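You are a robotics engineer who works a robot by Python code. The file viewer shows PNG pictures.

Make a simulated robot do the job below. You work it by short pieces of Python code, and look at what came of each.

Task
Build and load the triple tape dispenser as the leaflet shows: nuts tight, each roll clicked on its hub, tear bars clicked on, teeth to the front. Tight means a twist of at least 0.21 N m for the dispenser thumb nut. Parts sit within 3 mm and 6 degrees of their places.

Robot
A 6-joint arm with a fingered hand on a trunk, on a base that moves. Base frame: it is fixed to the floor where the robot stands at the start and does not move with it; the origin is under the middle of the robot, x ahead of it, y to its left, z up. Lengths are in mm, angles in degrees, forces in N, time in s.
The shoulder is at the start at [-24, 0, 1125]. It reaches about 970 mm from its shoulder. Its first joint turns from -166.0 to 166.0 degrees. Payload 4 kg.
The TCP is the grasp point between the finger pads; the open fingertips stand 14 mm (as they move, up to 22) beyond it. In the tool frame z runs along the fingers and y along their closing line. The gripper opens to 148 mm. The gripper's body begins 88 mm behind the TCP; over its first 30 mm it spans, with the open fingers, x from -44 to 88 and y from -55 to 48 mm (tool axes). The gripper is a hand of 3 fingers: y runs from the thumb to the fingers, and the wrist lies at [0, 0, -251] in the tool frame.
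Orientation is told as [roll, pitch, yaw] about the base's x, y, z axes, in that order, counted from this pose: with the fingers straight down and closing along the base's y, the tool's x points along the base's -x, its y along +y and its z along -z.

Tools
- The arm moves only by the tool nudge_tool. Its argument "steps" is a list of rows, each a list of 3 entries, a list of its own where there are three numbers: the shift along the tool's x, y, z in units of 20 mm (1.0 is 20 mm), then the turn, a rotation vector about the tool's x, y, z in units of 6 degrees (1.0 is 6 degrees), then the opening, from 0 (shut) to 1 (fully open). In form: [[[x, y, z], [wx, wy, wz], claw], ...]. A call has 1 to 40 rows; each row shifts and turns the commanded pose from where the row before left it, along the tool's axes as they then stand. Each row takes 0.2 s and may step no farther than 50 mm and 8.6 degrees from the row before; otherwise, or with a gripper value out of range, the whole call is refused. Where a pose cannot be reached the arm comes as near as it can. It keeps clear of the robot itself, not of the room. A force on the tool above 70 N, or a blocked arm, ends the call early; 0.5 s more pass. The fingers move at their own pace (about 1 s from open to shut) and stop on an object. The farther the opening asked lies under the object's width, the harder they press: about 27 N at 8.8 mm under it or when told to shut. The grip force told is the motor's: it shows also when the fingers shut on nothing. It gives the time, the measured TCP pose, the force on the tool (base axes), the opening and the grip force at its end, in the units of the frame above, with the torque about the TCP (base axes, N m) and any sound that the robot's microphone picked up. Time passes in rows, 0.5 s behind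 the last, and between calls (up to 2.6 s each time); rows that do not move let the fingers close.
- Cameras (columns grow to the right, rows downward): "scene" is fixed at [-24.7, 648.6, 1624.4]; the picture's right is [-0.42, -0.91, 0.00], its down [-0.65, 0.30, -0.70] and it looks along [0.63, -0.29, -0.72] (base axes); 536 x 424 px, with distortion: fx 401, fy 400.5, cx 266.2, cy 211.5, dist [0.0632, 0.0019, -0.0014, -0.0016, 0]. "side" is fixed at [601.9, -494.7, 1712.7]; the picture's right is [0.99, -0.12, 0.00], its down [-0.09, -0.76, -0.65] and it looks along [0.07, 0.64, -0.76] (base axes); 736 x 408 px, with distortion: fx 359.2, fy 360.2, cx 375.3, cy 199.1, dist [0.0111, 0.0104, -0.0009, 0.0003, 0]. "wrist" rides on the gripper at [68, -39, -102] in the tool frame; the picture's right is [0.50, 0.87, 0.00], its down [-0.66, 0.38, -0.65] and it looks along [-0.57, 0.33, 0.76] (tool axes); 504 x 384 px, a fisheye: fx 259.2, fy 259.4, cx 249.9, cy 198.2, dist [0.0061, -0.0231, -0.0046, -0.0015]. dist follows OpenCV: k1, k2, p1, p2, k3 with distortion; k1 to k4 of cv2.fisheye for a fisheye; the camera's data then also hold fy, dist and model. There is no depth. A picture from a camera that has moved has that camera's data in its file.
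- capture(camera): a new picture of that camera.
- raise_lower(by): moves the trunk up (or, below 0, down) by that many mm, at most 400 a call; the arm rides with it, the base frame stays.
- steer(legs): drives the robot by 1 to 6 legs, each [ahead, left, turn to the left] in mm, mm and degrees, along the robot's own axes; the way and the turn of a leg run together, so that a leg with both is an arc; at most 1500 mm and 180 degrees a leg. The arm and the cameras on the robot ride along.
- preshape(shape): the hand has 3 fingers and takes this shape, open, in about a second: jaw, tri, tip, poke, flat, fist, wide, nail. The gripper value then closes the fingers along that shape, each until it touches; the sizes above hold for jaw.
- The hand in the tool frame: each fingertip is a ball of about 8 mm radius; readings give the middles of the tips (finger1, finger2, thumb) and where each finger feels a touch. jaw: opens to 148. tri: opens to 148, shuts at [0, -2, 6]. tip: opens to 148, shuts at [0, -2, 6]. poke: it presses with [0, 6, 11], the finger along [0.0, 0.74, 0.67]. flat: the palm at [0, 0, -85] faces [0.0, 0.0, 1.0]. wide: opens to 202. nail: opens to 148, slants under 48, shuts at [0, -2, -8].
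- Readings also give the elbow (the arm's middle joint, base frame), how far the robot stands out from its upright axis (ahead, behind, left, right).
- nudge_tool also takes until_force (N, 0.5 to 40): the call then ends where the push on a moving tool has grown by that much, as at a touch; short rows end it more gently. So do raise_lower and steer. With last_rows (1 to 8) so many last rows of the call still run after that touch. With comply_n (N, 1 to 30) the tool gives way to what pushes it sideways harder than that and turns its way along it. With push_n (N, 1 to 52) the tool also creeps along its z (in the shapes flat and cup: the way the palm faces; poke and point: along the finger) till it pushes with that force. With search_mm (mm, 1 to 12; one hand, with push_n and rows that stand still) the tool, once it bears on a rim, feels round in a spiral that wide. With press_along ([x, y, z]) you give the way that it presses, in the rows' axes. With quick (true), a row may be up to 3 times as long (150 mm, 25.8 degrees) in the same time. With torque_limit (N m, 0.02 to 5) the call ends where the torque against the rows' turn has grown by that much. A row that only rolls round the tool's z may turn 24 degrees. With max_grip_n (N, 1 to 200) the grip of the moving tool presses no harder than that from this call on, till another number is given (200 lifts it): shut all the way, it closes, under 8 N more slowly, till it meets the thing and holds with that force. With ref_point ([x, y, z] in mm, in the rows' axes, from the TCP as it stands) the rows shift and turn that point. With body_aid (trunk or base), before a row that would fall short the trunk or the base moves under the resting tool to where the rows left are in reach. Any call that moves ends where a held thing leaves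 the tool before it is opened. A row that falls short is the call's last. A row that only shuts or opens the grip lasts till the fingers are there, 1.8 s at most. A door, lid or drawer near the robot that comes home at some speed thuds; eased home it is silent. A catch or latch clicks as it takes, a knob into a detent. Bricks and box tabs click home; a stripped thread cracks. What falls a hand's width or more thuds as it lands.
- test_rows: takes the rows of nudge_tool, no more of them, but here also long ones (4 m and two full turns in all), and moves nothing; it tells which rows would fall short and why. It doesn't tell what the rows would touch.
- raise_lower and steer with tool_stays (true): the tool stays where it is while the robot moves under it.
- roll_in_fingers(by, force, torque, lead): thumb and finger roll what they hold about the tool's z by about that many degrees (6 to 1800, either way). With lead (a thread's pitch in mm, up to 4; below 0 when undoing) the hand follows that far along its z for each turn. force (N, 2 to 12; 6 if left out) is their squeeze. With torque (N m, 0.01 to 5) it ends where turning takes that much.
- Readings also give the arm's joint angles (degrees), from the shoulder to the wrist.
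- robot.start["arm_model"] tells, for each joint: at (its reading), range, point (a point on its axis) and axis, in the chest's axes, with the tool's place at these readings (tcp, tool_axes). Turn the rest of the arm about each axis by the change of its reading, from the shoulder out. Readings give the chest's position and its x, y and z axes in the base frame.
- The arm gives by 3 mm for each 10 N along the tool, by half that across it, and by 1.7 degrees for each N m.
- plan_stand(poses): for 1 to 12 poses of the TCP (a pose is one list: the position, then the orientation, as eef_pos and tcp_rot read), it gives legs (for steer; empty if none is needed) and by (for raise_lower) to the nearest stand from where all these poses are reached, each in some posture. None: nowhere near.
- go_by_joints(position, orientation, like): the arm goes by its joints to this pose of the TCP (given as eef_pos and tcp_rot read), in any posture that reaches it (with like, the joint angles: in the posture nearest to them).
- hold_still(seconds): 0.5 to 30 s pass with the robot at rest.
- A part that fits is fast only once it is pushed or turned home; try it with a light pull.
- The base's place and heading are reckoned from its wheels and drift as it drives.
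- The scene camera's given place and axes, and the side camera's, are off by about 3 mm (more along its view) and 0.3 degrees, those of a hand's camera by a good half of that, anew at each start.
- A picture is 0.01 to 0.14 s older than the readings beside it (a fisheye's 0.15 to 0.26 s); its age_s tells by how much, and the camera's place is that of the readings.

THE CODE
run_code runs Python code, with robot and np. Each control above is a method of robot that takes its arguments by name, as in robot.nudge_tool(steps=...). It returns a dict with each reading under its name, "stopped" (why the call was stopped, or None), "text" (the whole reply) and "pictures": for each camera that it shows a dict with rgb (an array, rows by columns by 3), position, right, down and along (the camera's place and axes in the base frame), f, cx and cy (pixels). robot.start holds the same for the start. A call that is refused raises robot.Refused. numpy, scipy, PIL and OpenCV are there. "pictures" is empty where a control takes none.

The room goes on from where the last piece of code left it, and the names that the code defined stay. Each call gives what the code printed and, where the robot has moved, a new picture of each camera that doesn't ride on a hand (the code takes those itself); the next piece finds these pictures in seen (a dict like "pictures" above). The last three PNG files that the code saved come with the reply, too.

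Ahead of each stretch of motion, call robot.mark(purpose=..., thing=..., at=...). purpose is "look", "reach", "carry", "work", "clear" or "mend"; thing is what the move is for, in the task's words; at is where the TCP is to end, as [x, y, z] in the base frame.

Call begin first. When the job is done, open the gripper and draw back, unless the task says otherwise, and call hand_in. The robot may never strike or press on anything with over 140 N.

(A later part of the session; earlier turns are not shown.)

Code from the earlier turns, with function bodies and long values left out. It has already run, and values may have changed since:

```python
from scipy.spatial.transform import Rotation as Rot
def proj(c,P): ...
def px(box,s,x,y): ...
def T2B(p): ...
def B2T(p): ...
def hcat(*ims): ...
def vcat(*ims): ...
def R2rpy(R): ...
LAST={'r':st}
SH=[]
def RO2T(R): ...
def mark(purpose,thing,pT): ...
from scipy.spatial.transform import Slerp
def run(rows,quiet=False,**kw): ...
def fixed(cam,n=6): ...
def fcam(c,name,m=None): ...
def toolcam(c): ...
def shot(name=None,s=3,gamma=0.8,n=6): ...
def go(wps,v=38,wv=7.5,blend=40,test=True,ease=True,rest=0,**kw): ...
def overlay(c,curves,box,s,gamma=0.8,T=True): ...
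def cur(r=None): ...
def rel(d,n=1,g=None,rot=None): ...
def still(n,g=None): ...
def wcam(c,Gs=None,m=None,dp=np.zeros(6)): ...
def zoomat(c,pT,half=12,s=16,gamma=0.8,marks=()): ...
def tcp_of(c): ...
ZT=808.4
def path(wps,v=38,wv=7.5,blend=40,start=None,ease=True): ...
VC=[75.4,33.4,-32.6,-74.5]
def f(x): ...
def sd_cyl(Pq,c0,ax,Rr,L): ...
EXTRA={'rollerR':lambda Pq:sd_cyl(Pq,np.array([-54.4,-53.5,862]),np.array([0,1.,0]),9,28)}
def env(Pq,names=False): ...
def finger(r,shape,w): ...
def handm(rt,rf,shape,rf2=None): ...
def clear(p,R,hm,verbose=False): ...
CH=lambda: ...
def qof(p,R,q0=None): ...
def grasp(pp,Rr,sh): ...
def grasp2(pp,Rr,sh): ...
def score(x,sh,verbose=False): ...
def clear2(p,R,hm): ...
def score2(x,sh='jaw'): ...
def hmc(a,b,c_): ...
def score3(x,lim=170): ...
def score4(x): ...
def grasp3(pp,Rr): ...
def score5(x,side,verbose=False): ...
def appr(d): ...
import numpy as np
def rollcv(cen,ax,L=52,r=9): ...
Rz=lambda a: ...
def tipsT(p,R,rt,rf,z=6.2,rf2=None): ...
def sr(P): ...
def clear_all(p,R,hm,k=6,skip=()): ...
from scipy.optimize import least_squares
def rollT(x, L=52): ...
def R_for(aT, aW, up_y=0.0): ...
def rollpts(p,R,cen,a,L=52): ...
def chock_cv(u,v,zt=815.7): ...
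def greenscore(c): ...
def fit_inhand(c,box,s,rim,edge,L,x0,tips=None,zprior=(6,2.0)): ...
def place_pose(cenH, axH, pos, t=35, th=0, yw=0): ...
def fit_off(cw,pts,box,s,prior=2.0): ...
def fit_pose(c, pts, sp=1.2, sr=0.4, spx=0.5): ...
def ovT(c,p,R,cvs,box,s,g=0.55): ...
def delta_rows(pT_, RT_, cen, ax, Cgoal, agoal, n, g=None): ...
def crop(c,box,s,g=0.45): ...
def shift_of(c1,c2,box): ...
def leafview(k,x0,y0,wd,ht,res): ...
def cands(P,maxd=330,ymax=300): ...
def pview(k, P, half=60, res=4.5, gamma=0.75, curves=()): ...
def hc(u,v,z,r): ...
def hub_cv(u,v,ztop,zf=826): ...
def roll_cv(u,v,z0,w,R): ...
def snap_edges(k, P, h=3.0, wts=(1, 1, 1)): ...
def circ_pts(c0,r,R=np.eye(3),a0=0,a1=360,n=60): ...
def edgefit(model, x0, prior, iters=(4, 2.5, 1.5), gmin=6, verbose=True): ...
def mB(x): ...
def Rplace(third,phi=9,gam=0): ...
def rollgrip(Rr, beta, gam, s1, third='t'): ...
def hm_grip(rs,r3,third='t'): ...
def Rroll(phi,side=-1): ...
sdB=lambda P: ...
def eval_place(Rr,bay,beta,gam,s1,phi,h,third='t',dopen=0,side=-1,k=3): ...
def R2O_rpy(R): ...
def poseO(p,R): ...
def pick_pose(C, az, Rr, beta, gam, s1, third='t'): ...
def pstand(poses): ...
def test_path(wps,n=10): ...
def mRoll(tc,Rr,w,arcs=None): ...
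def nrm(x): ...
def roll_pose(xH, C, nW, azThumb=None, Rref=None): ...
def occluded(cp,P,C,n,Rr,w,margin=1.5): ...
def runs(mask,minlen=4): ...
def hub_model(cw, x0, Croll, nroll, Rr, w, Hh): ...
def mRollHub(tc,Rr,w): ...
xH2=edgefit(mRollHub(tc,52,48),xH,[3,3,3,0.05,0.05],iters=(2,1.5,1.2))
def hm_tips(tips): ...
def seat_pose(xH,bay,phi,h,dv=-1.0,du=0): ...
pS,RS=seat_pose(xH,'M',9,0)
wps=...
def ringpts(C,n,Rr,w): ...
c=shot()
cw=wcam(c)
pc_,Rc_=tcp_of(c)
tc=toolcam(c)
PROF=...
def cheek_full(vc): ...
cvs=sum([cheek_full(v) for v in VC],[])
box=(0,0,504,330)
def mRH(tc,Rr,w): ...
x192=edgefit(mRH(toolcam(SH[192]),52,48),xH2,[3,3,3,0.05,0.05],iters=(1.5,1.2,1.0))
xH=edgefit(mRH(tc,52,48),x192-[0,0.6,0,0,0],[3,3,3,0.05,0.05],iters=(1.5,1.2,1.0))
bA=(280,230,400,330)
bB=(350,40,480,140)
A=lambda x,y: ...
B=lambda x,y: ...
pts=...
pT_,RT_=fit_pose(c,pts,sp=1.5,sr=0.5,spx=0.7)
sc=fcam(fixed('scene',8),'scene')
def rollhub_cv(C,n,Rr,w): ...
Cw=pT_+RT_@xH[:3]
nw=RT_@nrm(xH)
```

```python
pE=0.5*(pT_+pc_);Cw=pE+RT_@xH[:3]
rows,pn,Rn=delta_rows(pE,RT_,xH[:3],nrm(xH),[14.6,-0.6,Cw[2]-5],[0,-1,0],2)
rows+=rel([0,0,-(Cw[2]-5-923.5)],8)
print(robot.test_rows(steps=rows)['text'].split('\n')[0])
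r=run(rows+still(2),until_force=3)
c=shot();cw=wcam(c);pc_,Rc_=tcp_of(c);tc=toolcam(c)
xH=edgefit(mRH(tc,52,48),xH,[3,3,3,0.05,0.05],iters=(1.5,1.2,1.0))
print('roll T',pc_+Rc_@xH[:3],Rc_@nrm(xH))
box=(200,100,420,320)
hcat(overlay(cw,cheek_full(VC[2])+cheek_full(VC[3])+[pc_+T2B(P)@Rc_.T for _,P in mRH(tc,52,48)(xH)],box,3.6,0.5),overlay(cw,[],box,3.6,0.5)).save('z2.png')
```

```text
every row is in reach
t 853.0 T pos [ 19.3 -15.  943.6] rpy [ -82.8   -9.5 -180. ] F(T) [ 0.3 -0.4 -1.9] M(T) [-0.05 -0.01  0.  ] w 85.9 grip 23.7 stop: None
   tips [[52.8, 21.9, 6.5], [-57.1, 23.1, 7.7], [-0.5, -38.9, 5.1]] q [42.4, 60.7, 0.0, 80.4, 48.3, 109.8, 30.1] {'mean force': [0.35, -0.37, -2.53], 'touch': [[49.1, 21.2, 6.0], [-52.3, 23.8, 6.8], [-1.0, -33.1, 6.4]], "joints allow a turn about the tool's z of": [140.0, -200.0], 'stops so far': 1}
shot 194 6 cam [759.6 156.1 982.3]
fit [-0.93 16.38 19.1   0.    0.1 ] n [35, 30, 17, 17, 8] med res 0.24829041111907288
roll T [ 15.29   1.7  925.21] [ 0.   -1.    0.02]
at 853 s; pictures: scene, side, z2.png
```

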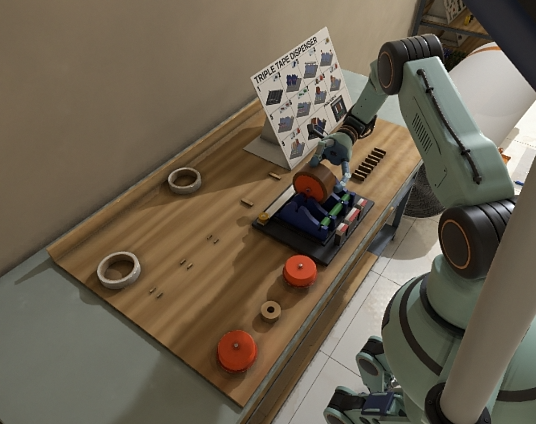

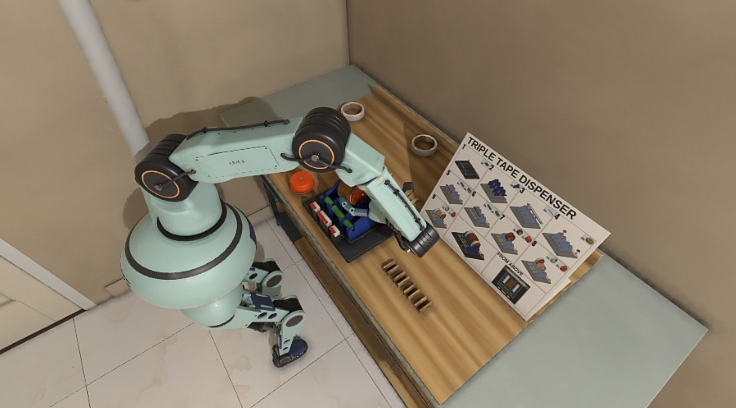

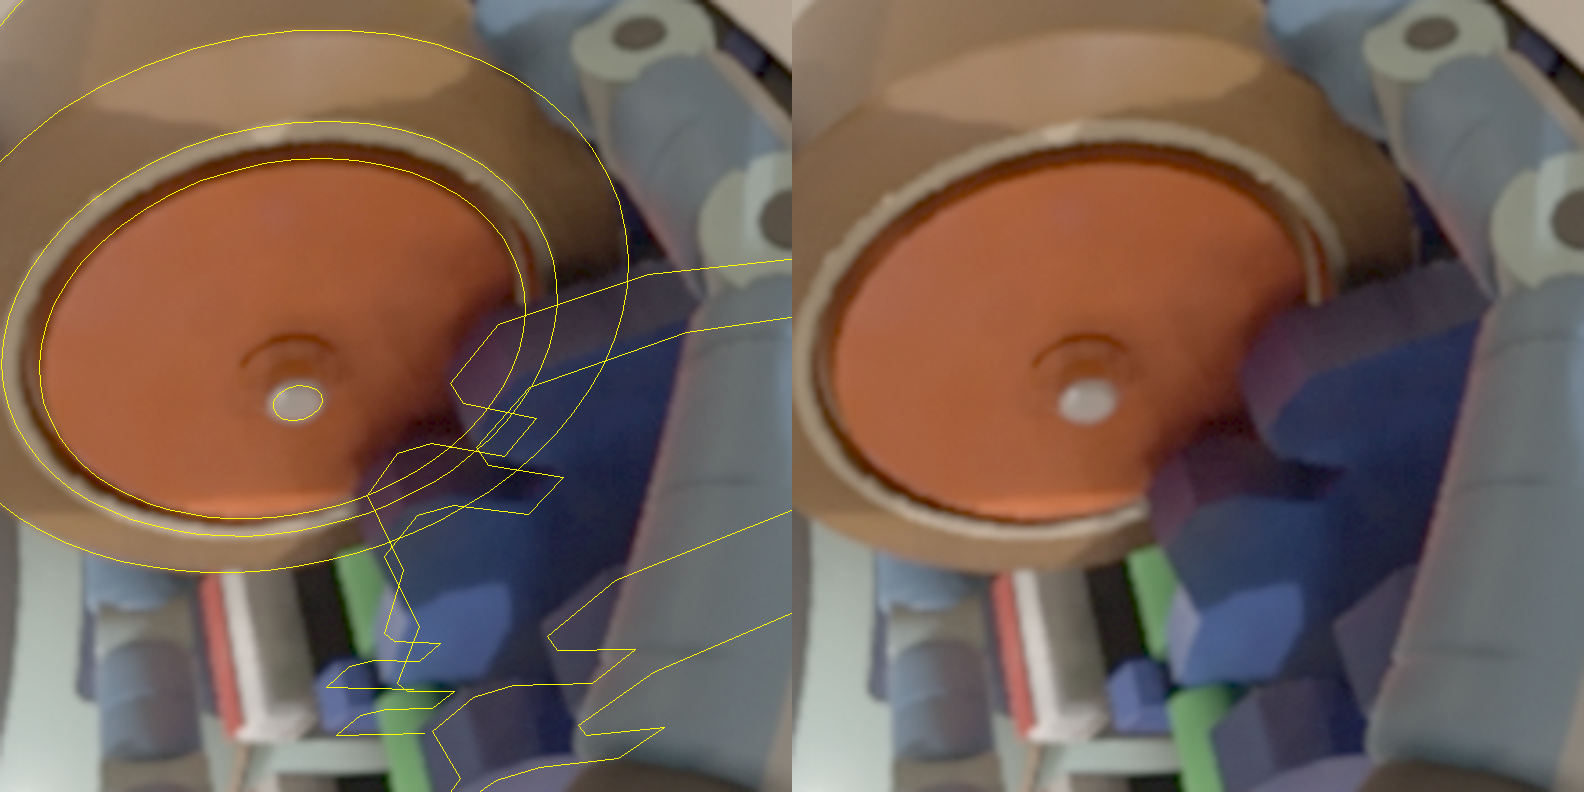

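```python
bA=(280,165,400,320)
hcat(overlay(cw,[],bA,6.5,0.42),overlay(cw,cheek_full(VC[2])+cheek_full(VC[3]),bA,6.5,0.42)).save('z2.png')
```

```text
at 853 s; pictures: z2.png
```

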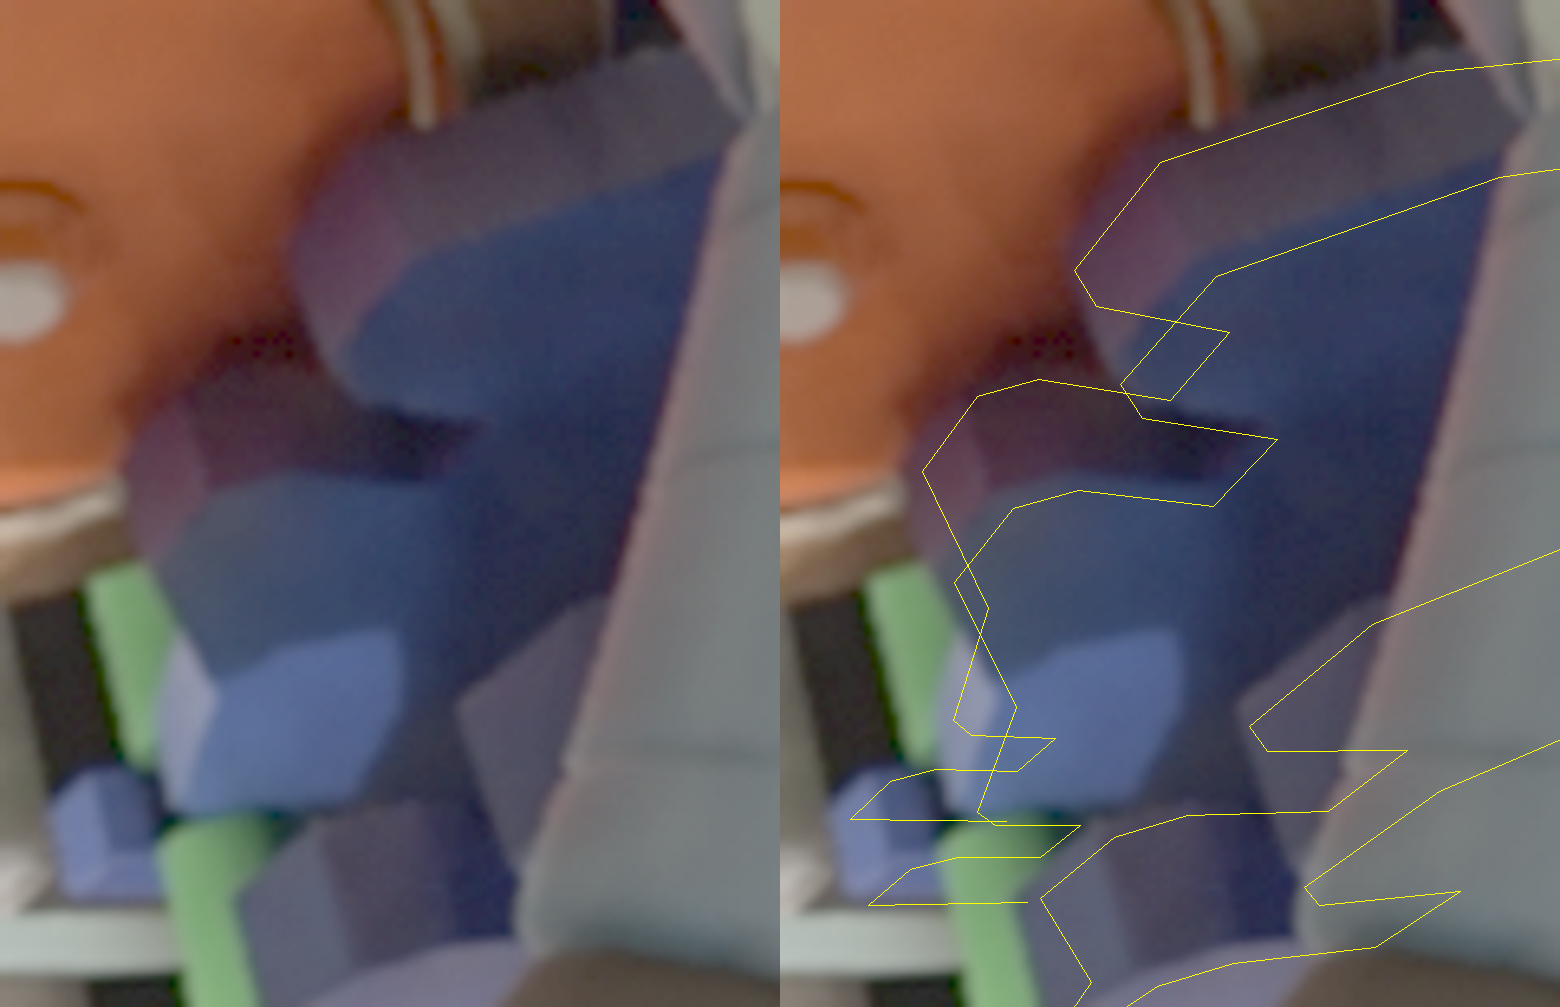

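```python
A=lambda x,y:px(bA,6.5,x,y)
obs=[('nf',-26.6,A(50,806)),('nf',-38.6,A(68,895)),('nr',-26.6,A(85,770)),('nr',-38.6,A(105,857)),('sl',-38.6,A(218,692)),('pr',-26.6,A(365,140)),('pr',-38.6,A(415,258)),('mr',-26.6,A(288,255)),('mr',-38.6,A(335,365)),('mf',-38.6,A(210,490)),('mf',-26.6,A(172,385)),('pf',-26.6,A(120,465)),('mr',-68.5,A(458,708)),('pf',-68.5,A(237,897)),('mf',-68.5,A(312,818)),('nb',-38.6,A(485,425)),('nbf',-38.6,A(425,482)),('ff',-38.6,A(290,472))]
def prof(x): 
    uc,wm,wp,zt,wn,zb,zf=x
    return dict(nf=(-71.8,874.1),nr=(-62,874.1),sl=(-24,883.5),pr=(uc+wp,zt),pf=(uc-wp,zt),mr=(uc+wm,zt),mf=(uc-wm,zt),nb=(uc+wn,zb),nbf=(uc-wn,zb),ff=(uc-wn,zf))
def f(x):
    Rr=Rot.from_rotvec(np.radians(x[3:6])).as_matrix()@Rc_;d=prof(x[6:])
    P=np.array([[d[k][0],v_,d[k][1]] for k,v_,_ in obs]);uv=np.array([o[2] for o in obs])
    return np.r_[((proj(tc,(P-pc_-x[:3])@Rr)-uv)/0.7).ravel(),x[:3]/1.5,x[3:6]/0.5,(x[6]-14.6)/1.0,(x[9]-903.4)/0.7]
s_=least_squares(f,np.r_[np.zeros(6),14.6,8,19,903.4,4.7,884,899]);x=s_.x;cov=np.linalg.inv(s_.jac.T@s_.jac)
print(x.round(2),np.sqrt(np.diag(cov)).round(2),(s_.fun[:-8]*0.7).round(1))
pT_=pc_+x[:3];RT_=Rot.from_rotvec(np.radians(x[3:6])).as_matrix()@Rc_
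Cw=pT_+RT_@xH[:3];nw=RT_@nrm(xH);print('roll',Cw,nw,'collar',Cw+25*nw)
```

```text
[ -0.58  -0.92  -1.97  -0.3   -0.56   0.19  15.15   8.49  20.19 903.01   4.24 883.2  898.22] [0.82 0.42 0.61 0.31 0.29 0.22 0.58 0.19 0.27 0.48 0.28 0.59 0.67] [ 0.1 -0.1  0.1 -0.5  0.5  0.   0.5  0.2 -0.5  0.5 -0.5  0.7  0.3 -0.1 -0.7 -1.  -0.7 -0.4  0.9  0.8  1.2 -0.3 -0.8 -0.1  0.4 -0.5 -1.1 -1.   0.7  0.8 -0.2
  0.4  0.1  1.   0.  -0.2]
roll [ 14.84   0.67 923.11] [ 0.01 -1.    0.02] collar [ 15.01 -24.32 923.69]
at 853 s; pictures: none, as the robot has not moved
```

```python
HU,HZ=15.0,887.0
rows,pn,Rn=delta_rows(pT_,RT_,xH[:3],nrm(xH),[15.0,-0.6,915],[0,-1,0.005],2)
rows+=rel([0,0,-24],10)
hg=hm_tips(LAST['r']['fingertips'])
print(clear_all(pn+[0,0,-24],Rn,hg,3),clear_all(pn+[0,0,-20],Rn,handm(69,69,'jaw'),3),robot.test_rows(steps=rows)['text'].split('\n')[0])
r=run(rows+still(2),until_force=3)
c=shot();cw=wcam(c);pc_,Rc_=tcp_of(c);tc=toolcam(c)
print('roll by reading',pc_+Rc_@xH[:3],Rc_@nrm(xH))
box=(200,100,420,320)
hcat(overlay(cw,cheek_full(VC[2])+cheek_full(VC[3])+[pc_+T2B(P)@Rc_.T for _,P in mRH(tc,52,48)(xH)],box,3.6,0.5),overlay(cw,[],box,3.6,0.5)).save('z2.png')
```

```text
[(3.5, 'a11', 'cheek-74'), (5.7, 'a2', 'cheek-32'), (6.8, 'b9', 'cheek-74')] [(3.8, 'a11', 'cheek-74'), (4.5, 'b2', 'cheek-32'), (5.2, 'a4', 'cheek-32')] every row is in reach
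t 855.2 T pos [ 19.7 -16.8 923.6] rpy [-83.9  -9.3 179.6] F(T) [ 0.4  0.3 -1.7] M(T) [ 0.01 -0.05 -0.02] w 86.4 grip 23.9 stop: stopped in row 9: the force on the tool changed by as much as was asked; the commanded pose now lies on the row's line, as far along as the tool got
   tips [[54.5, 22.0, 5.5], [-55.6, 23.8, 7.0], [-0.5, -38.9, 5.1]] q [42.5, 63.8, 0.0, 78.5, 48.8, 109.8, 29.2] {'touch': [[48.2, 21.2, 5.4], [-51.7, 25.7, 7.5], [-1.1, -33.3, 6.6]], "joints allow a turn about the tool's z of": [140.0, -200.0], 'stops so far': 1, 'stopped in row 9': "the force on the tool changed by as much as was asked; the commanded pose now lies on the row's line, as far along as the tool got"}
shot 195 6 cam [759.1 154.6 960.2]
roll by reading [ 15.88   0.81 905.3 ] [-0.01 -1.    0.  ]
at 855 s; pictures: scene, side, z2.png
```

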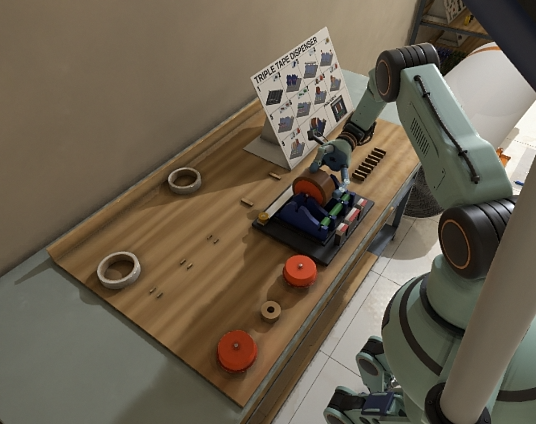

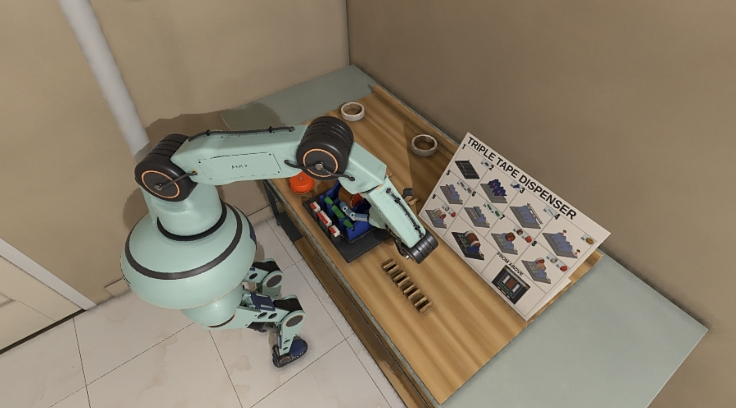

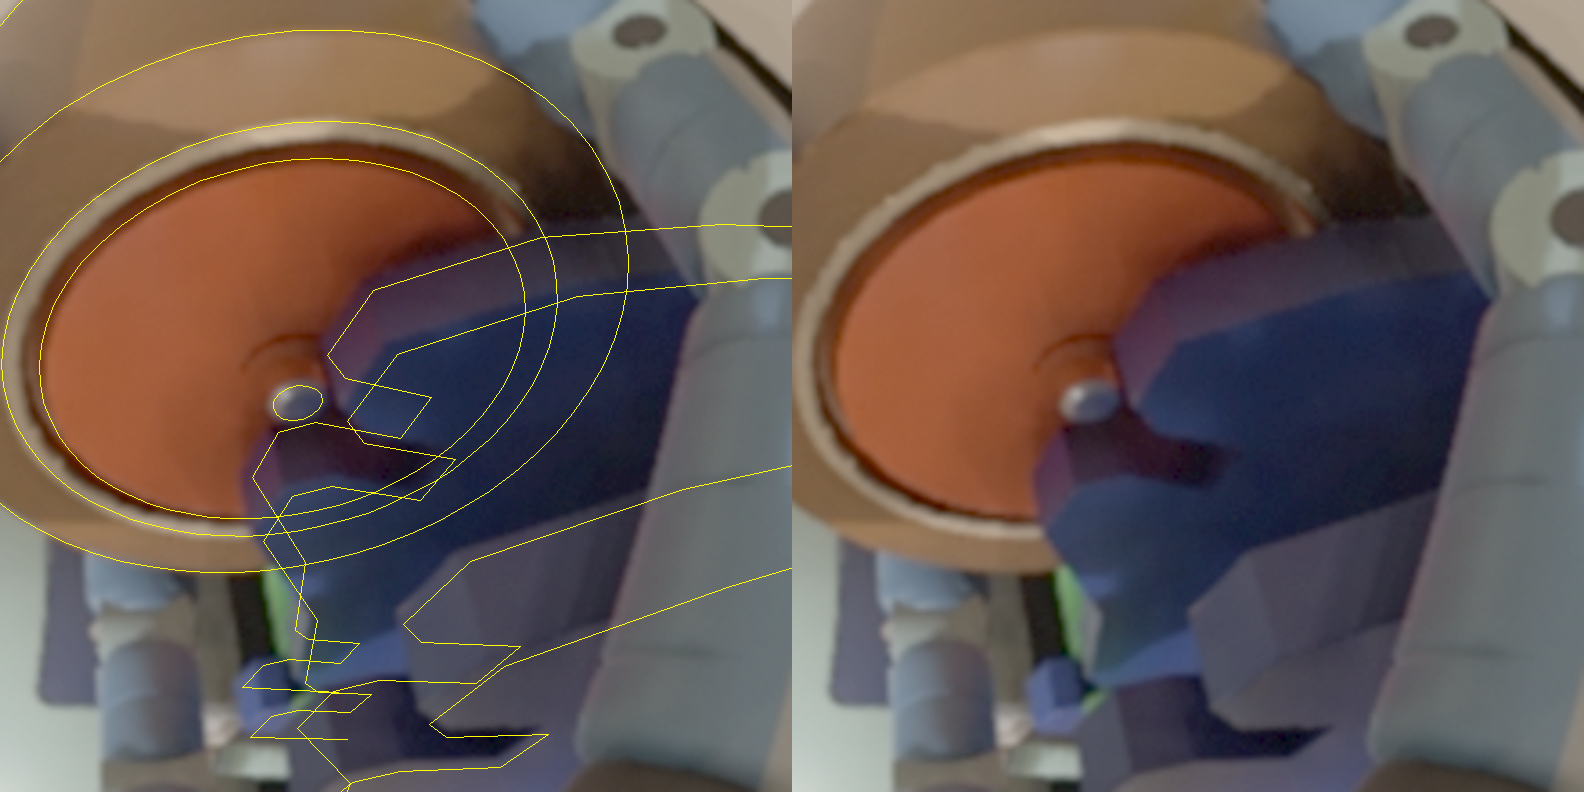

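```python
r=run(rel([0,-1.1,0.3],2)+rel([0,0,-4],3)+rel([0,0,-8.5],4)+still(2),until_force=3)
print(RO2T(np.eye(3))@np.array(r.get('mean force',[0,0,0])))
c=shot();cw=wcam(c);pc_,Rc_=tcp_of(c);tc=toolcam(c)
print('roll by reading',pc_+Rc_@xH[:3],Rc_@nrm(xH))
hcat(overlay(cw,cheek_full(VC[2])+cheek_full(VC[3])+[pc_+T2B(P)@Rc_.T for _,P in mRH(tc,52,48)(xH)],box,3.6,0.5),overlay(cw,[],box,3.6,0.5)).save('z2.png')
```

```text
t 857.6 T pos [ 19.1 -17.1 912. ] rpy [-83.9  -9.2 179.6] F(T) [ 1.4  0.8 -2.1] M(T) [-0.01 -0.08 -0.06] w 86.4 grip 24.3 stop: None
   tips [[54.5, 22.0, 5.5], [-55.6, 23.8, 7.0], [-0.5, -38.9, 5.1]] q [42.5, 65.4, 0.0, 77.5, 48.7, 109.4, 28.7] {'mean force': [1.47, 0.89, -1.73], 'touch': [[49.9, 21.4, 5.4], [-51.6, 25.2, 6.7], [-1.2, -33.3, 5.8]], "joints allow a turn about the tool's z of": [140.0, -200.0], 'stops so far': 1}
[ 1.72  0.03 -1.73]
shot 196 6 cam [758.5 152.  949.6]
roll by reading [ 14.94   0.08 893.94] [-0.01 -1.    0.  ]
at 858 s; pictures: scene, side, z2.png
```

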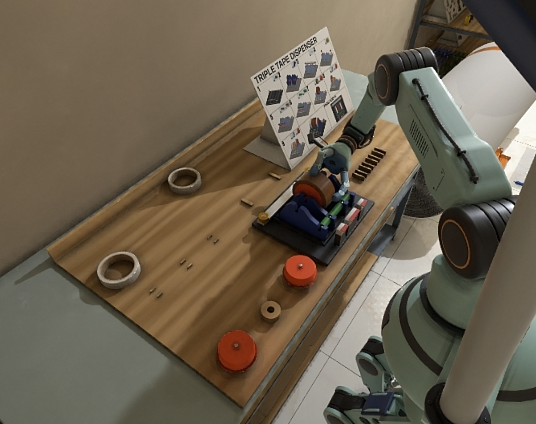

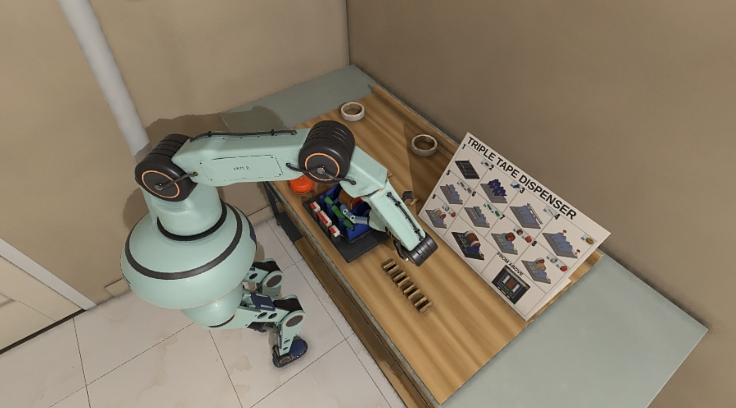

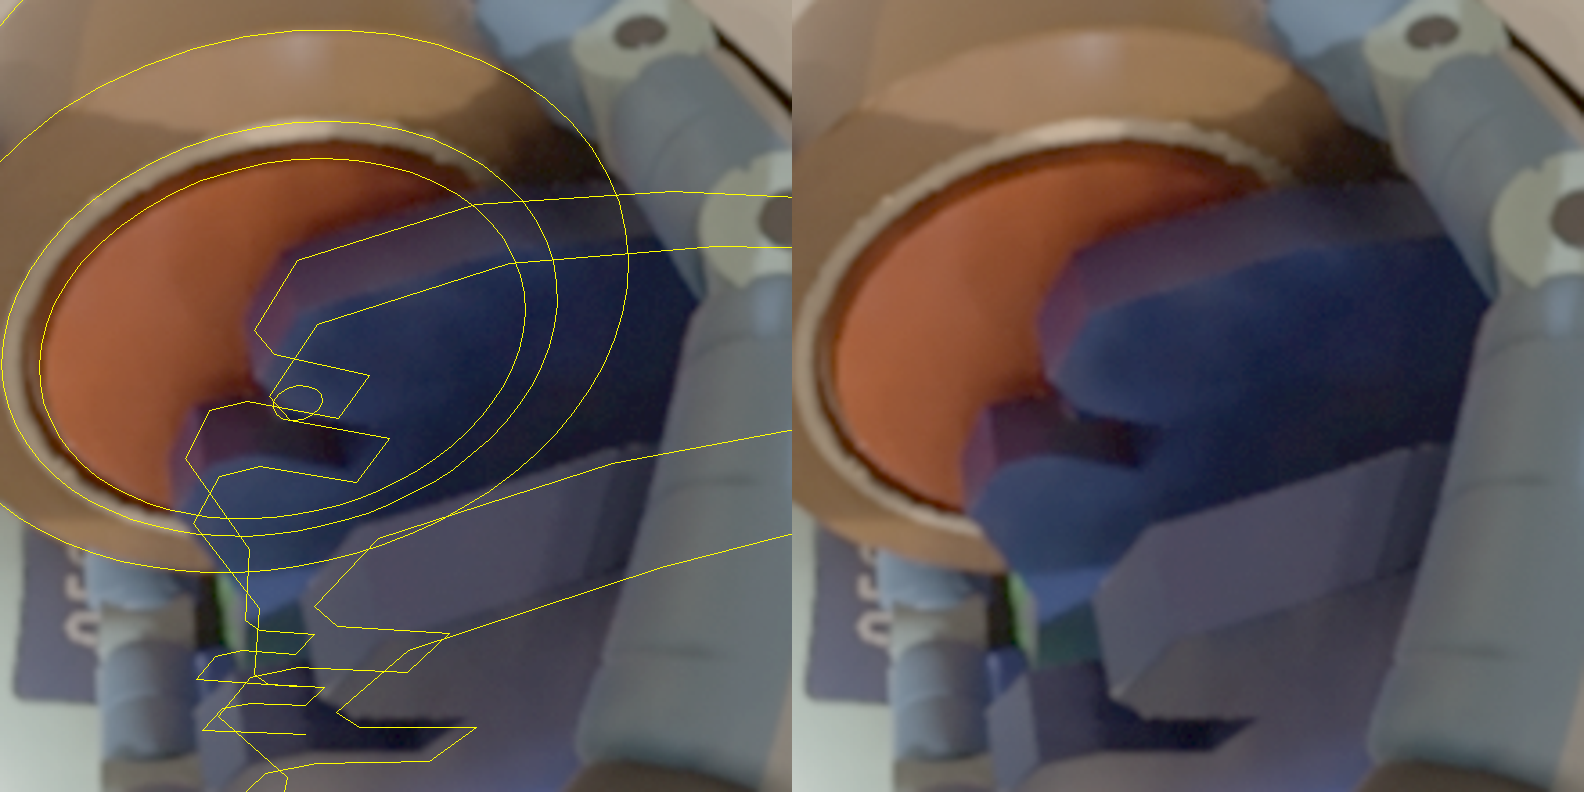

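```python
EXTRA['brown']=lambda P:sd_cyl(P,np.array([HU,-1.0,HZ]),np.array([0,1.,0]),52,49)
pT_=pc_+[-0.3,-1,-2.2]
for d,r_ in (([0.5,0,2],69.5),([0.5,-3,6],73),([0.5,-8,13],76),([0.5,-16,24],76),([0.5,-24,45],76),([0.5,-28,75],76)):
    print(d,r_,clear_all(pT_+d,Rc_,handm(r_,r_,'jaw'),3))
mark('clear','brown roll with hub',pc_+[0,-28,80])
r=run(rel([0.5,0,2],1,g=124)+still(3,124),until_force=8)
print(r.get('heard'))
```

```text
[0.5, 0, 2] 69.5 [(-0.4, 'a2', 'brown'), (-0.2, 'b2', 'brown'), (2.8, 'a11', 'cheek-74')]
[0.5, -3, 6] 73 [(1.9, 'a1', 'brown'), (3.1, 'b2', 'brown'), (5.3, 'a11', 'cheek-74')]
[0.5, -8, 13] 76 [(3.7, 'a1', 'brown'), (7.1, 'b1', 'brown'), (9.2, 'a10', 'cheek-74')]
[0.5, -16, 24] 76 [(5.1, 'a0', 'brown'), (11.2, 'b0', 'brown'), (15.4, 'a6', 'cheek-74')]
[0.5, -24, 45] 76 [(12.7, 'a0', 'brown'), (22.3, 'b0', 'brown'), (26.4, 'a4', 'cheek-74')]
[0.5, -28, 75] 76 [(25.9, 'a0', 'brown'), (41.0, 'b0', 'brown'), (45.3, 'a4', 'cheek-74')]
t 859.0 T pos [ 18.5 -17.6 914.1] rpy [-84.   -9.2 179.7] F(T) [0.  0.2 0.5] M(T) [ 0.   -0.01  0.  ] w 128.0 grip 0.1 stop: None
   tips [[62.0, 34.6, 6.5], [-62.4, 34.7, 6.8], [0.4, -70.1, 5.5]] q [42.5, 65.2, 0.0, 77.6, 48.7, 109.6, 28.9] {'mean force': [0.38, 0.05, 0.0], "joints allow a turn about the tool's z of": [140.0, -200.0], 'stops so far': 1}
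None
at 859 s; pictures: scene, side
```

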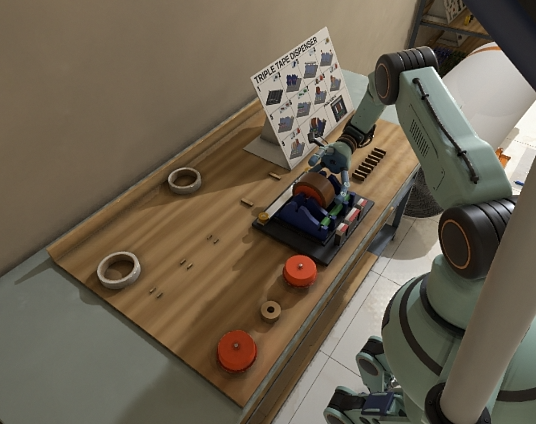

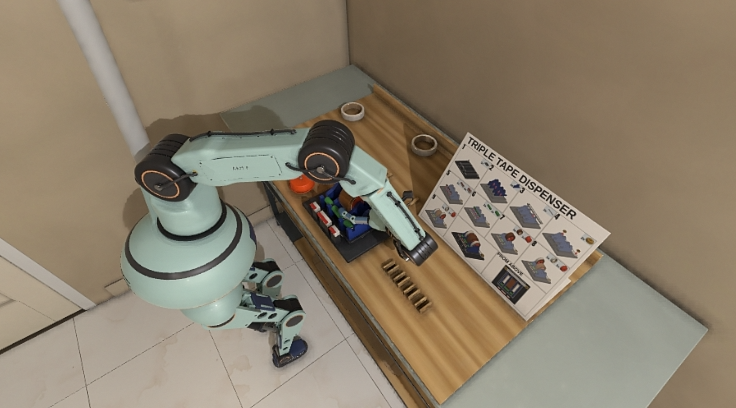

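```python
c=shot();cw=wcam(c);pc_,Rc_=tcp_of(c);tc=toolcam(c)
pT_=pc_+[-0.4,-1,-2.2];RT_=Rot.from_rotvec(np.radians([-0.3,-0.56,0.19])).as_matrix()@Rc_
PROF=np.array([(-71.8,850),(-71.8,874.1),(-62,874.1),(-58.7,869.5),(-58.7,857.2),(-50.1,857.2),(-50.1,869.5),(-46.8,874.1),(-24,883.5),(-5.1,903),(6.6,903),(10.85,898.2),(10.85,883.2),(19.35,883.2),(19.35,898.2),(23.6,903),(35.3,903),(50,885),(62,858),(70,835)])
Cs=np.array([HU,-0.8,HZ]);ns=np.array([0,-1.,0])
Rm=np.c_[[1.,0,0],[0,0,1.],[0,-1.,0]]
cv_=[circ_pts(Cs+24*ns,rr,Rm) for rr in (52,40.4,35.3)]+cheek_full(VC[2])
box=(150,60,420,320)
hcat(ovT(c,pT_,RT_,cv_,box,3,0.5),ovT(c,pT_,RT_,[],box,3,0.5)).save('z2.png')
```

```text
shot 197 6 cam [759.8 152.  950.6]
at 859 s; pictures: z2.png
```

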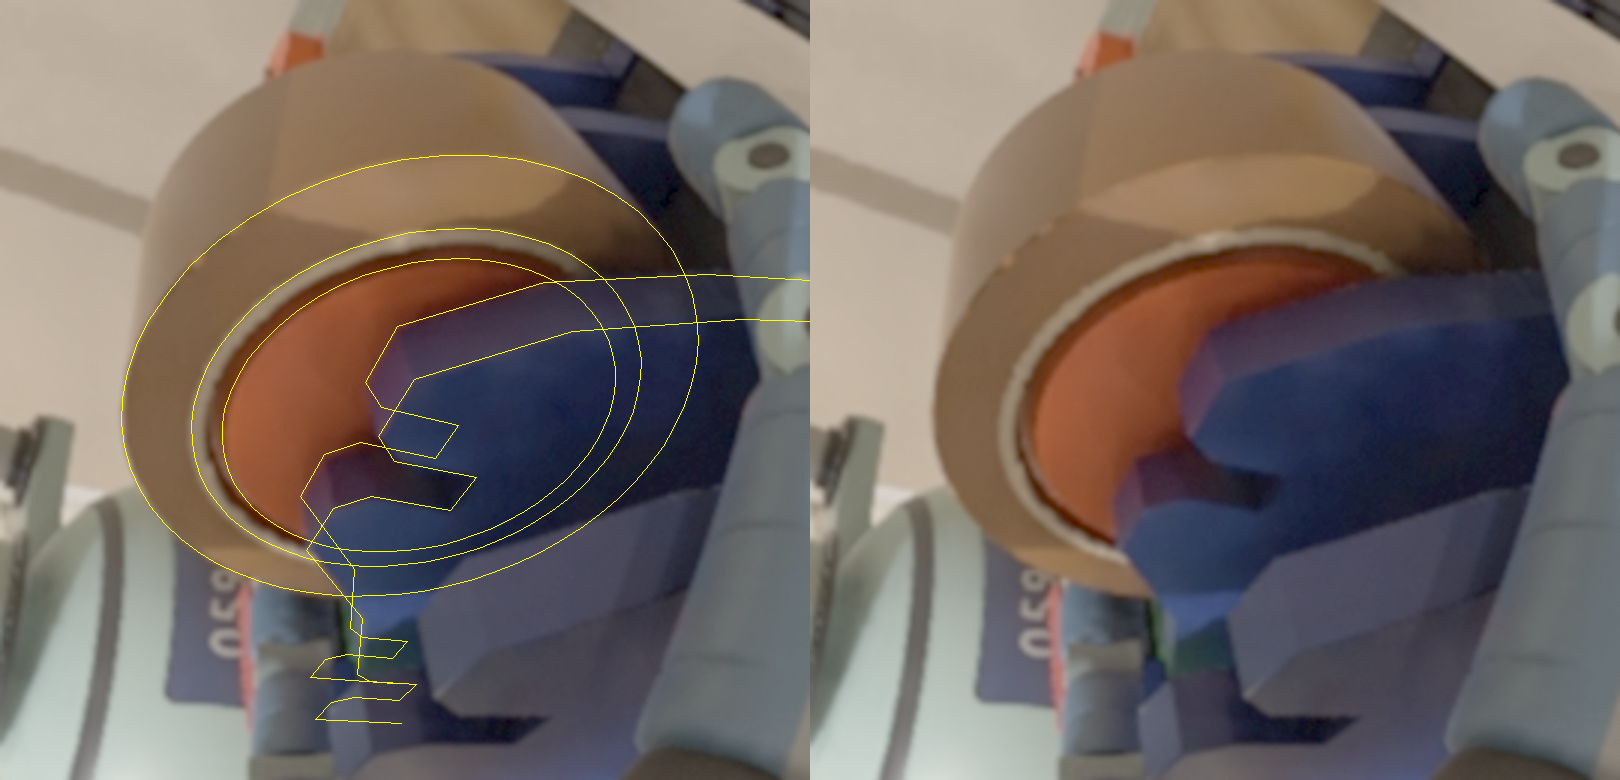

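```python
def pinch_grip(Rr,beta,gam,s1,defl=4.0,pad=4.6):
    # two-finger pinch; returns roll centre & normal in the tool frame (gripped), tips
    rho=Rr+pad;b=np.radians(beta);g=np.radians(gam)
    x=rho*np.cos(b);r_=x/0.866;y=r_/2-defl
    n=np.array([0,np.sin(g),-np.cos(g)]);Y=np.array([0,-np.cos(g),-np.sin(g)])
    C=np.array([0,y,6.])+rho*np.sin(b)*Y-s1*n
    return np.r_[C,0,np.tan(g)],[[x,y,6],[-x,y,6],[0,-45,6]],r_
for gam in (6,12,18,25):
  for beta in (0,-6,-12):
    xx,tips,r_=pinch_grip(47.5,beta,gam,6);hg=hm_tips(tips);ho=handm(r_+5,r_+5,'jaw')
    res=[]
    for h in (8,12,16,20,26):
        p,R=seat_pose(xx,'L',0,h);a=clear_all(p,R,hg,1)[0];b=clear_all(p,R,ho,1)[0];res.append((h,a[0],a[1],b[0]))
    print(gam,beta,res)
```

```text
6 0 [(8, -11.4, 'palm', -11.4), (12, -9.4, 'palm', -9.4), (16, -8.8, 'a12', -8.4), (20, -7.3, 'a12', -7.3), (26, -4.2, 'a12', -4.5)]
6 -6 [(8, -9.2, 'a12', -8.5), (12, -8.5, 'a12', -8.2), (16, -6.7, 'a12', -6.8), (20, -4.6, 'a12', -4.9), (26, -1.1, 'a12', -1.5)]
6 -12 [(8, -8.2, 'a12', -7.9), (12, -6.3, 'a12', -6.4), (16, -4.2, 'a12', -4.4), (20, -1.8, 'a12', -2.2), (26, 2.1, 'a12', 1.6)]
12 0 [(8, -9.6, 'a12', -9.4), (12, -7.7, 'a12', -7.9), (16, -5.6, 'a12', -6.0), (20, -3.3, 'a12', -3.7), (26, 0.4, 'a12', -0.1)]
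12 -6 [(8, -7.1, 'a12', -7.3), (12, -4.9, 'a12', -5.3), (16, -2.6, 'a12', -3.0), (20, -0.1, 'a12', -0.5), (26, 3.0, 'a4', 2.5)]
12 -12 [(8, -4.5, 'a12', -4.8), (12, -2.1, 'a12', -2.5), (16, 0.4, 'a4', 0.0), (20, 2.2, 'a4', 1.7), (26, 5.4, 'a4', 4.6)]
18 0 [(8, -5.9, 'a12', -6.2), (12, -3.6, 'a12', -4.0), (16, -2.2, 'a4', -2.1), (20, -0.8, 'a4', -0.9), (26, 1.7, 'a4', 1.4)]
18 -6 [(8, -3.1, 'a4', -3.3), (12, -1.9, 'a4', -1.9), (16, -0.4, 'a4', -0.6), (20, 1.3, 'a4', 1.0), (26, 4.3, 'a4', 3.7)]
18 -12 [(8, -1.9, 'a4', -1.9), (12, -0.3, 'a4', -0.5), (16, 1.5, 'a4', 1.1), (20, 3.4, 'a4', 2.9), (26, 6.8, 'a4', 5.9)]
25 0 [(8, -3.4, 'a4', -3.3), (12, -2.4, 'a4', -2.4), (16, -1.1, 'a4', -1.2), (20, 0.4, 'a4', 0.1), (26, 3.1, 'a4', 2.6)]
25 -6 [(8, -2.1, 'a4', -2.2), (12, -0.8, 'a4', -0.9), (16, 0.8, 'a4', 0.5), (20, 2.7, 'a4', 2.2), (26, 5.8, 'a4', 5.1)]
25 -12 [(8, -0.7, 'a4', -0.9), (12, 1.0, 'a4', 0.6), (16, 2.9, 'a4', 2.3), (20, 4.9, 'a4', 4.3), (26, 8.4, 'a4', 7.5)]
at 859 s; pictures: none, as the robot has not moved
```

```python
def pick_pose2(C,az,Rr,beta,gam,s1,pad=4.6):
    p,Rt,rs,r3,s3=rollgrip(Rr+pad-8,beta,gam,s1,'t');RR=Rz(az-90)
    return np.array(C,float)+RR@p,RR@Rt,rs,r3,s3
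CW=np.array([291.5,439.5,ZT+12])
pW,RW,rs,r3,s3=pick_pose2(CW,190,47.5,9,3,6);print(pW,R2rpy(RW),rs,r3,s3)
p0,R0_c=cur()
r=run(rel([0,-3,4],1,g=133)+rel([0,-5,7],1,g=138)+rel([0,-8,11],1,g=138)+rel([0,-8,21],1,g=138),until_force=None) if False else None
sl=Slerp([0,1],Rot.from_matrix([R0_c,RW]));S_=lambda t:sl([t]).as_matrix()[0]
wps=[(p0+[0,-6,11],R0_c,138),(p0+[0,-24,44],R0_c,138),(p0+[10,-20,105],S_(0.08),138),(np.array([150,200,985.]),S_(0.65),124),(pW+[-6,-6,75],RW,124),(pW+[0,0,32],RW,124)]
out,rw=path(wps,38,7.5,20);print(len(rw));q=np.array([42.5,65.2,77.6,48.7,109.6,28.9])
for o in out[:8]+out[8::3]:
    q=qof(o[0],o[1],q)[0];r_=o[2]*74+8
    print(o[0].round(0),q.round(0),round(r_),clear_all(o[0]+[-0.3,-1,-2],o[1],handm(r_,r_,'jaw'),1))
print(robot.test_rows(steps=rw[:40])['text'].split('\n')[0])
```

```text
[270.   435.71 830.84] [  3.   0. -80.] 59.4209729157121 30.622433340478693 2.842418949425314
23
[ 18. -26. 929.] [ 43.  64.  77.  48. 111.  30.] 77 [(3.4, 'a1', 'brown')]
[ 20. -40. 964.] [ 44.  61.  76.  48. 114.  32.] 77 [(14.8, 'a0', 'brown')]
[  25.  -39. 1000.] [ 43.  57.  75.  46. 116.  30.] 77 [(40.2, 'a0', 'brown')]
[  34.  -27. 1017.] [ 41.  54.  75.  44. 115.  28.] 77 [(44.1, 'b0', 'brown')]
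[  46.   -4. 1014.] [ 37.  52.  75.  42. 113.  24.] 76 [(29.4, 'b0', 'brown')]
[  58.   19. 1011.] [ 33.  50.  75.  41. 110.  21.] 75 [(19.0, 'b0', 'brown')]
[  69.   43. 1008.] [ 30.  48.  75.  39. 106.  18.] 75 [(12.7, 'b0', 'brown')]
[  81.   66. 1004.] [ 26.  47.  76.  37. 103.  15.] 74 [(12.3, 'b0', 'brown')]
[  93.   89. 1001.] [22. 45. 76. 35. 99. 13.] 73 [(24.4, 'b0', 'brown')]
[128. 158. 991.] [11. 41. 76. 29. 88.  8.] 71 [(84.6, 'b0', 'cheek75')]
[168. 236. 972.] [-2. 41. 74. 21. 76.  7.] 70 [(108.5, 'b0', 'clamp')]
[214. 330. 940.] [-15.  46.  65.  10.  67.  11.] 70 [(101.4, 'b0', 'table')]
[260. 422. 907.] [-25.  57.  50.  -4.  64.  15.] 70 [(79.8, 't0', 'table')]
every row is in reach
at 859 s; pictures: scene, side
```

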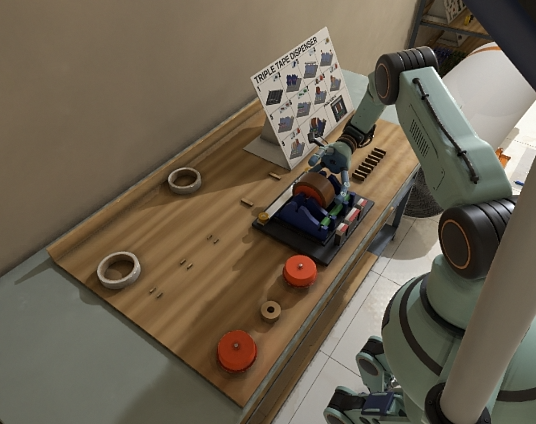

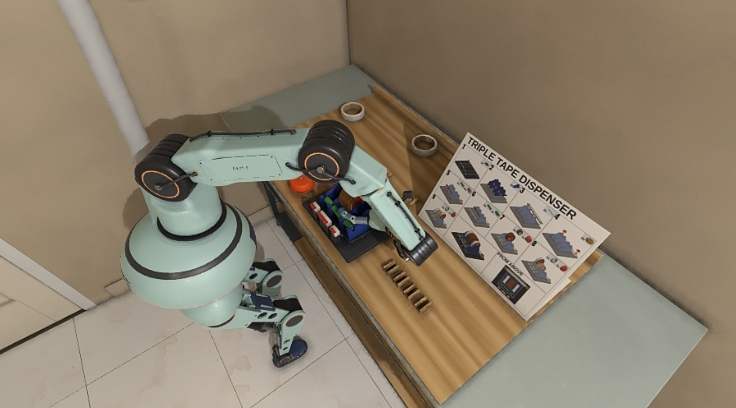

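```python
print(cur())
print(wps)
```

```text
(array([ 18.46, -17.57, 914.06]), array([[ 0.99, -0.16, -0.01],
       [-0.  , -0.1 ,  0.99],
       [-0.16, -0.98, -0.1 ]]))
[(array([ 18.46, -23.57, 925.06]), array([[ 0.99, -0.16, -0.01],
       [-0.  , -0.1 ,  0.99],
       [-0.16, -0.98, -0.1 ]]), 138), (array([ 18.46, -41.57, 958.06]), array([[ 0.99, -0.16, -0.01],
       [-0.  , -0.1 ,  0.99],
       [-0.16, -0.98, -0.1 ]]), 138), (array([  28.46,  -37.57, 1019.06]), array([[ 0.99, -0.03, -0.11],
       [ 0.1 , -0.19,  0.98],
       [-0.05, -0.98, -0.19]]), 138), (array([150., 200., 985.]), array([[ 0.41,  0.86, -0.31],
       [ 0.87, -0.26,  0.42],
       [ 0.28, -0.44, -0.85]]), 124), (array([264.  , 429.71, 905.84]), array([[-0.17,  0.98,  0.05],
       [ 0.98,  0.17,  0.01],
       [ 0.  ,  0.05, -1.  ]]), 124), (array([270.  , 435.71, 862.84]), array([[-0.17,  0.98,  0.05],
       [ 0.98,  0.17,  0.01],
       [ 0.  ,  0.05, -1.  ]]), 124)]
at 859 s; pictures: none, as the robot has not moved
```

```python
from PIL import Image
a=robot.capture(camera='scene');b=robot.capture(camera='side')
print(a.keys())
ia=a['pictures']['scene']['rgb'] if 'pictures' in a else a['rgb']
ib=b['pictures']['side']['rgb'] if 'pictures' in b else b['rgb']
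Image.fromarray(ia).resize((536*2,424*2),Image.LANCZOS).save('z1.png')
Image.fromarray(ib).resize((736*2,408*2),Image.LANCZOS).save('z2.png')
print(LAST['r']['text'])
print(EXTRA)
```

```text
dict_keys(['stopped', 'text', 'taken', 'pictures'])
time: 859.0
eef_pos: [646.5, 199.2, 913.9]
tcp_rot: [-84.0, -9.2, -150.2]
wrist_force: [-0.1, 0.2, 0.5]
mean force: [0.38, 0.05, 0.0]
torque: [0.01, -0.01, 0.0]
gripper_width: 128.0
finger_force: 0.1
shape: jaw
fingertips: [[62.0, 34.6, 6.5], [-62.4, 34.7, 6.8], [0.4, -70.1, 5.5]]
joint angles: [42.5, 65.2, 0.0, 77.6, 48.7, 109.6, 28.9]
elbow: [571.1, 65.7, 1212.1]
joints allow a turn about the tool's z of: [140.0, -200.0]
trunk travel left (down, up): [-275.0, 42.0]
robot x, y, heading: [237.8, 157.4, 27.8]
stands out: [487.0, 278.0, 334.0, 451.0]
chest position: [189.4, 133.1, 1130.5]
chest axes: [[0.8768, 0.4624, -0.1322], [-0.4665, 0.8845, 0.0], [0.117, 0.0617, 0.9912]]
stops so far: 1
{'rollerR': <function <lambda> at 0x7f773a785da0>, 'rollerM': <function <lambda> at 0x7f773a73c720>, 'rollerL': <function <lambda> at 0x7f773a6dc220>, 'brown': <function <lambda> at 0x7f7739e58720>}
at 859 s; pictures: z1.png, z2.png
```

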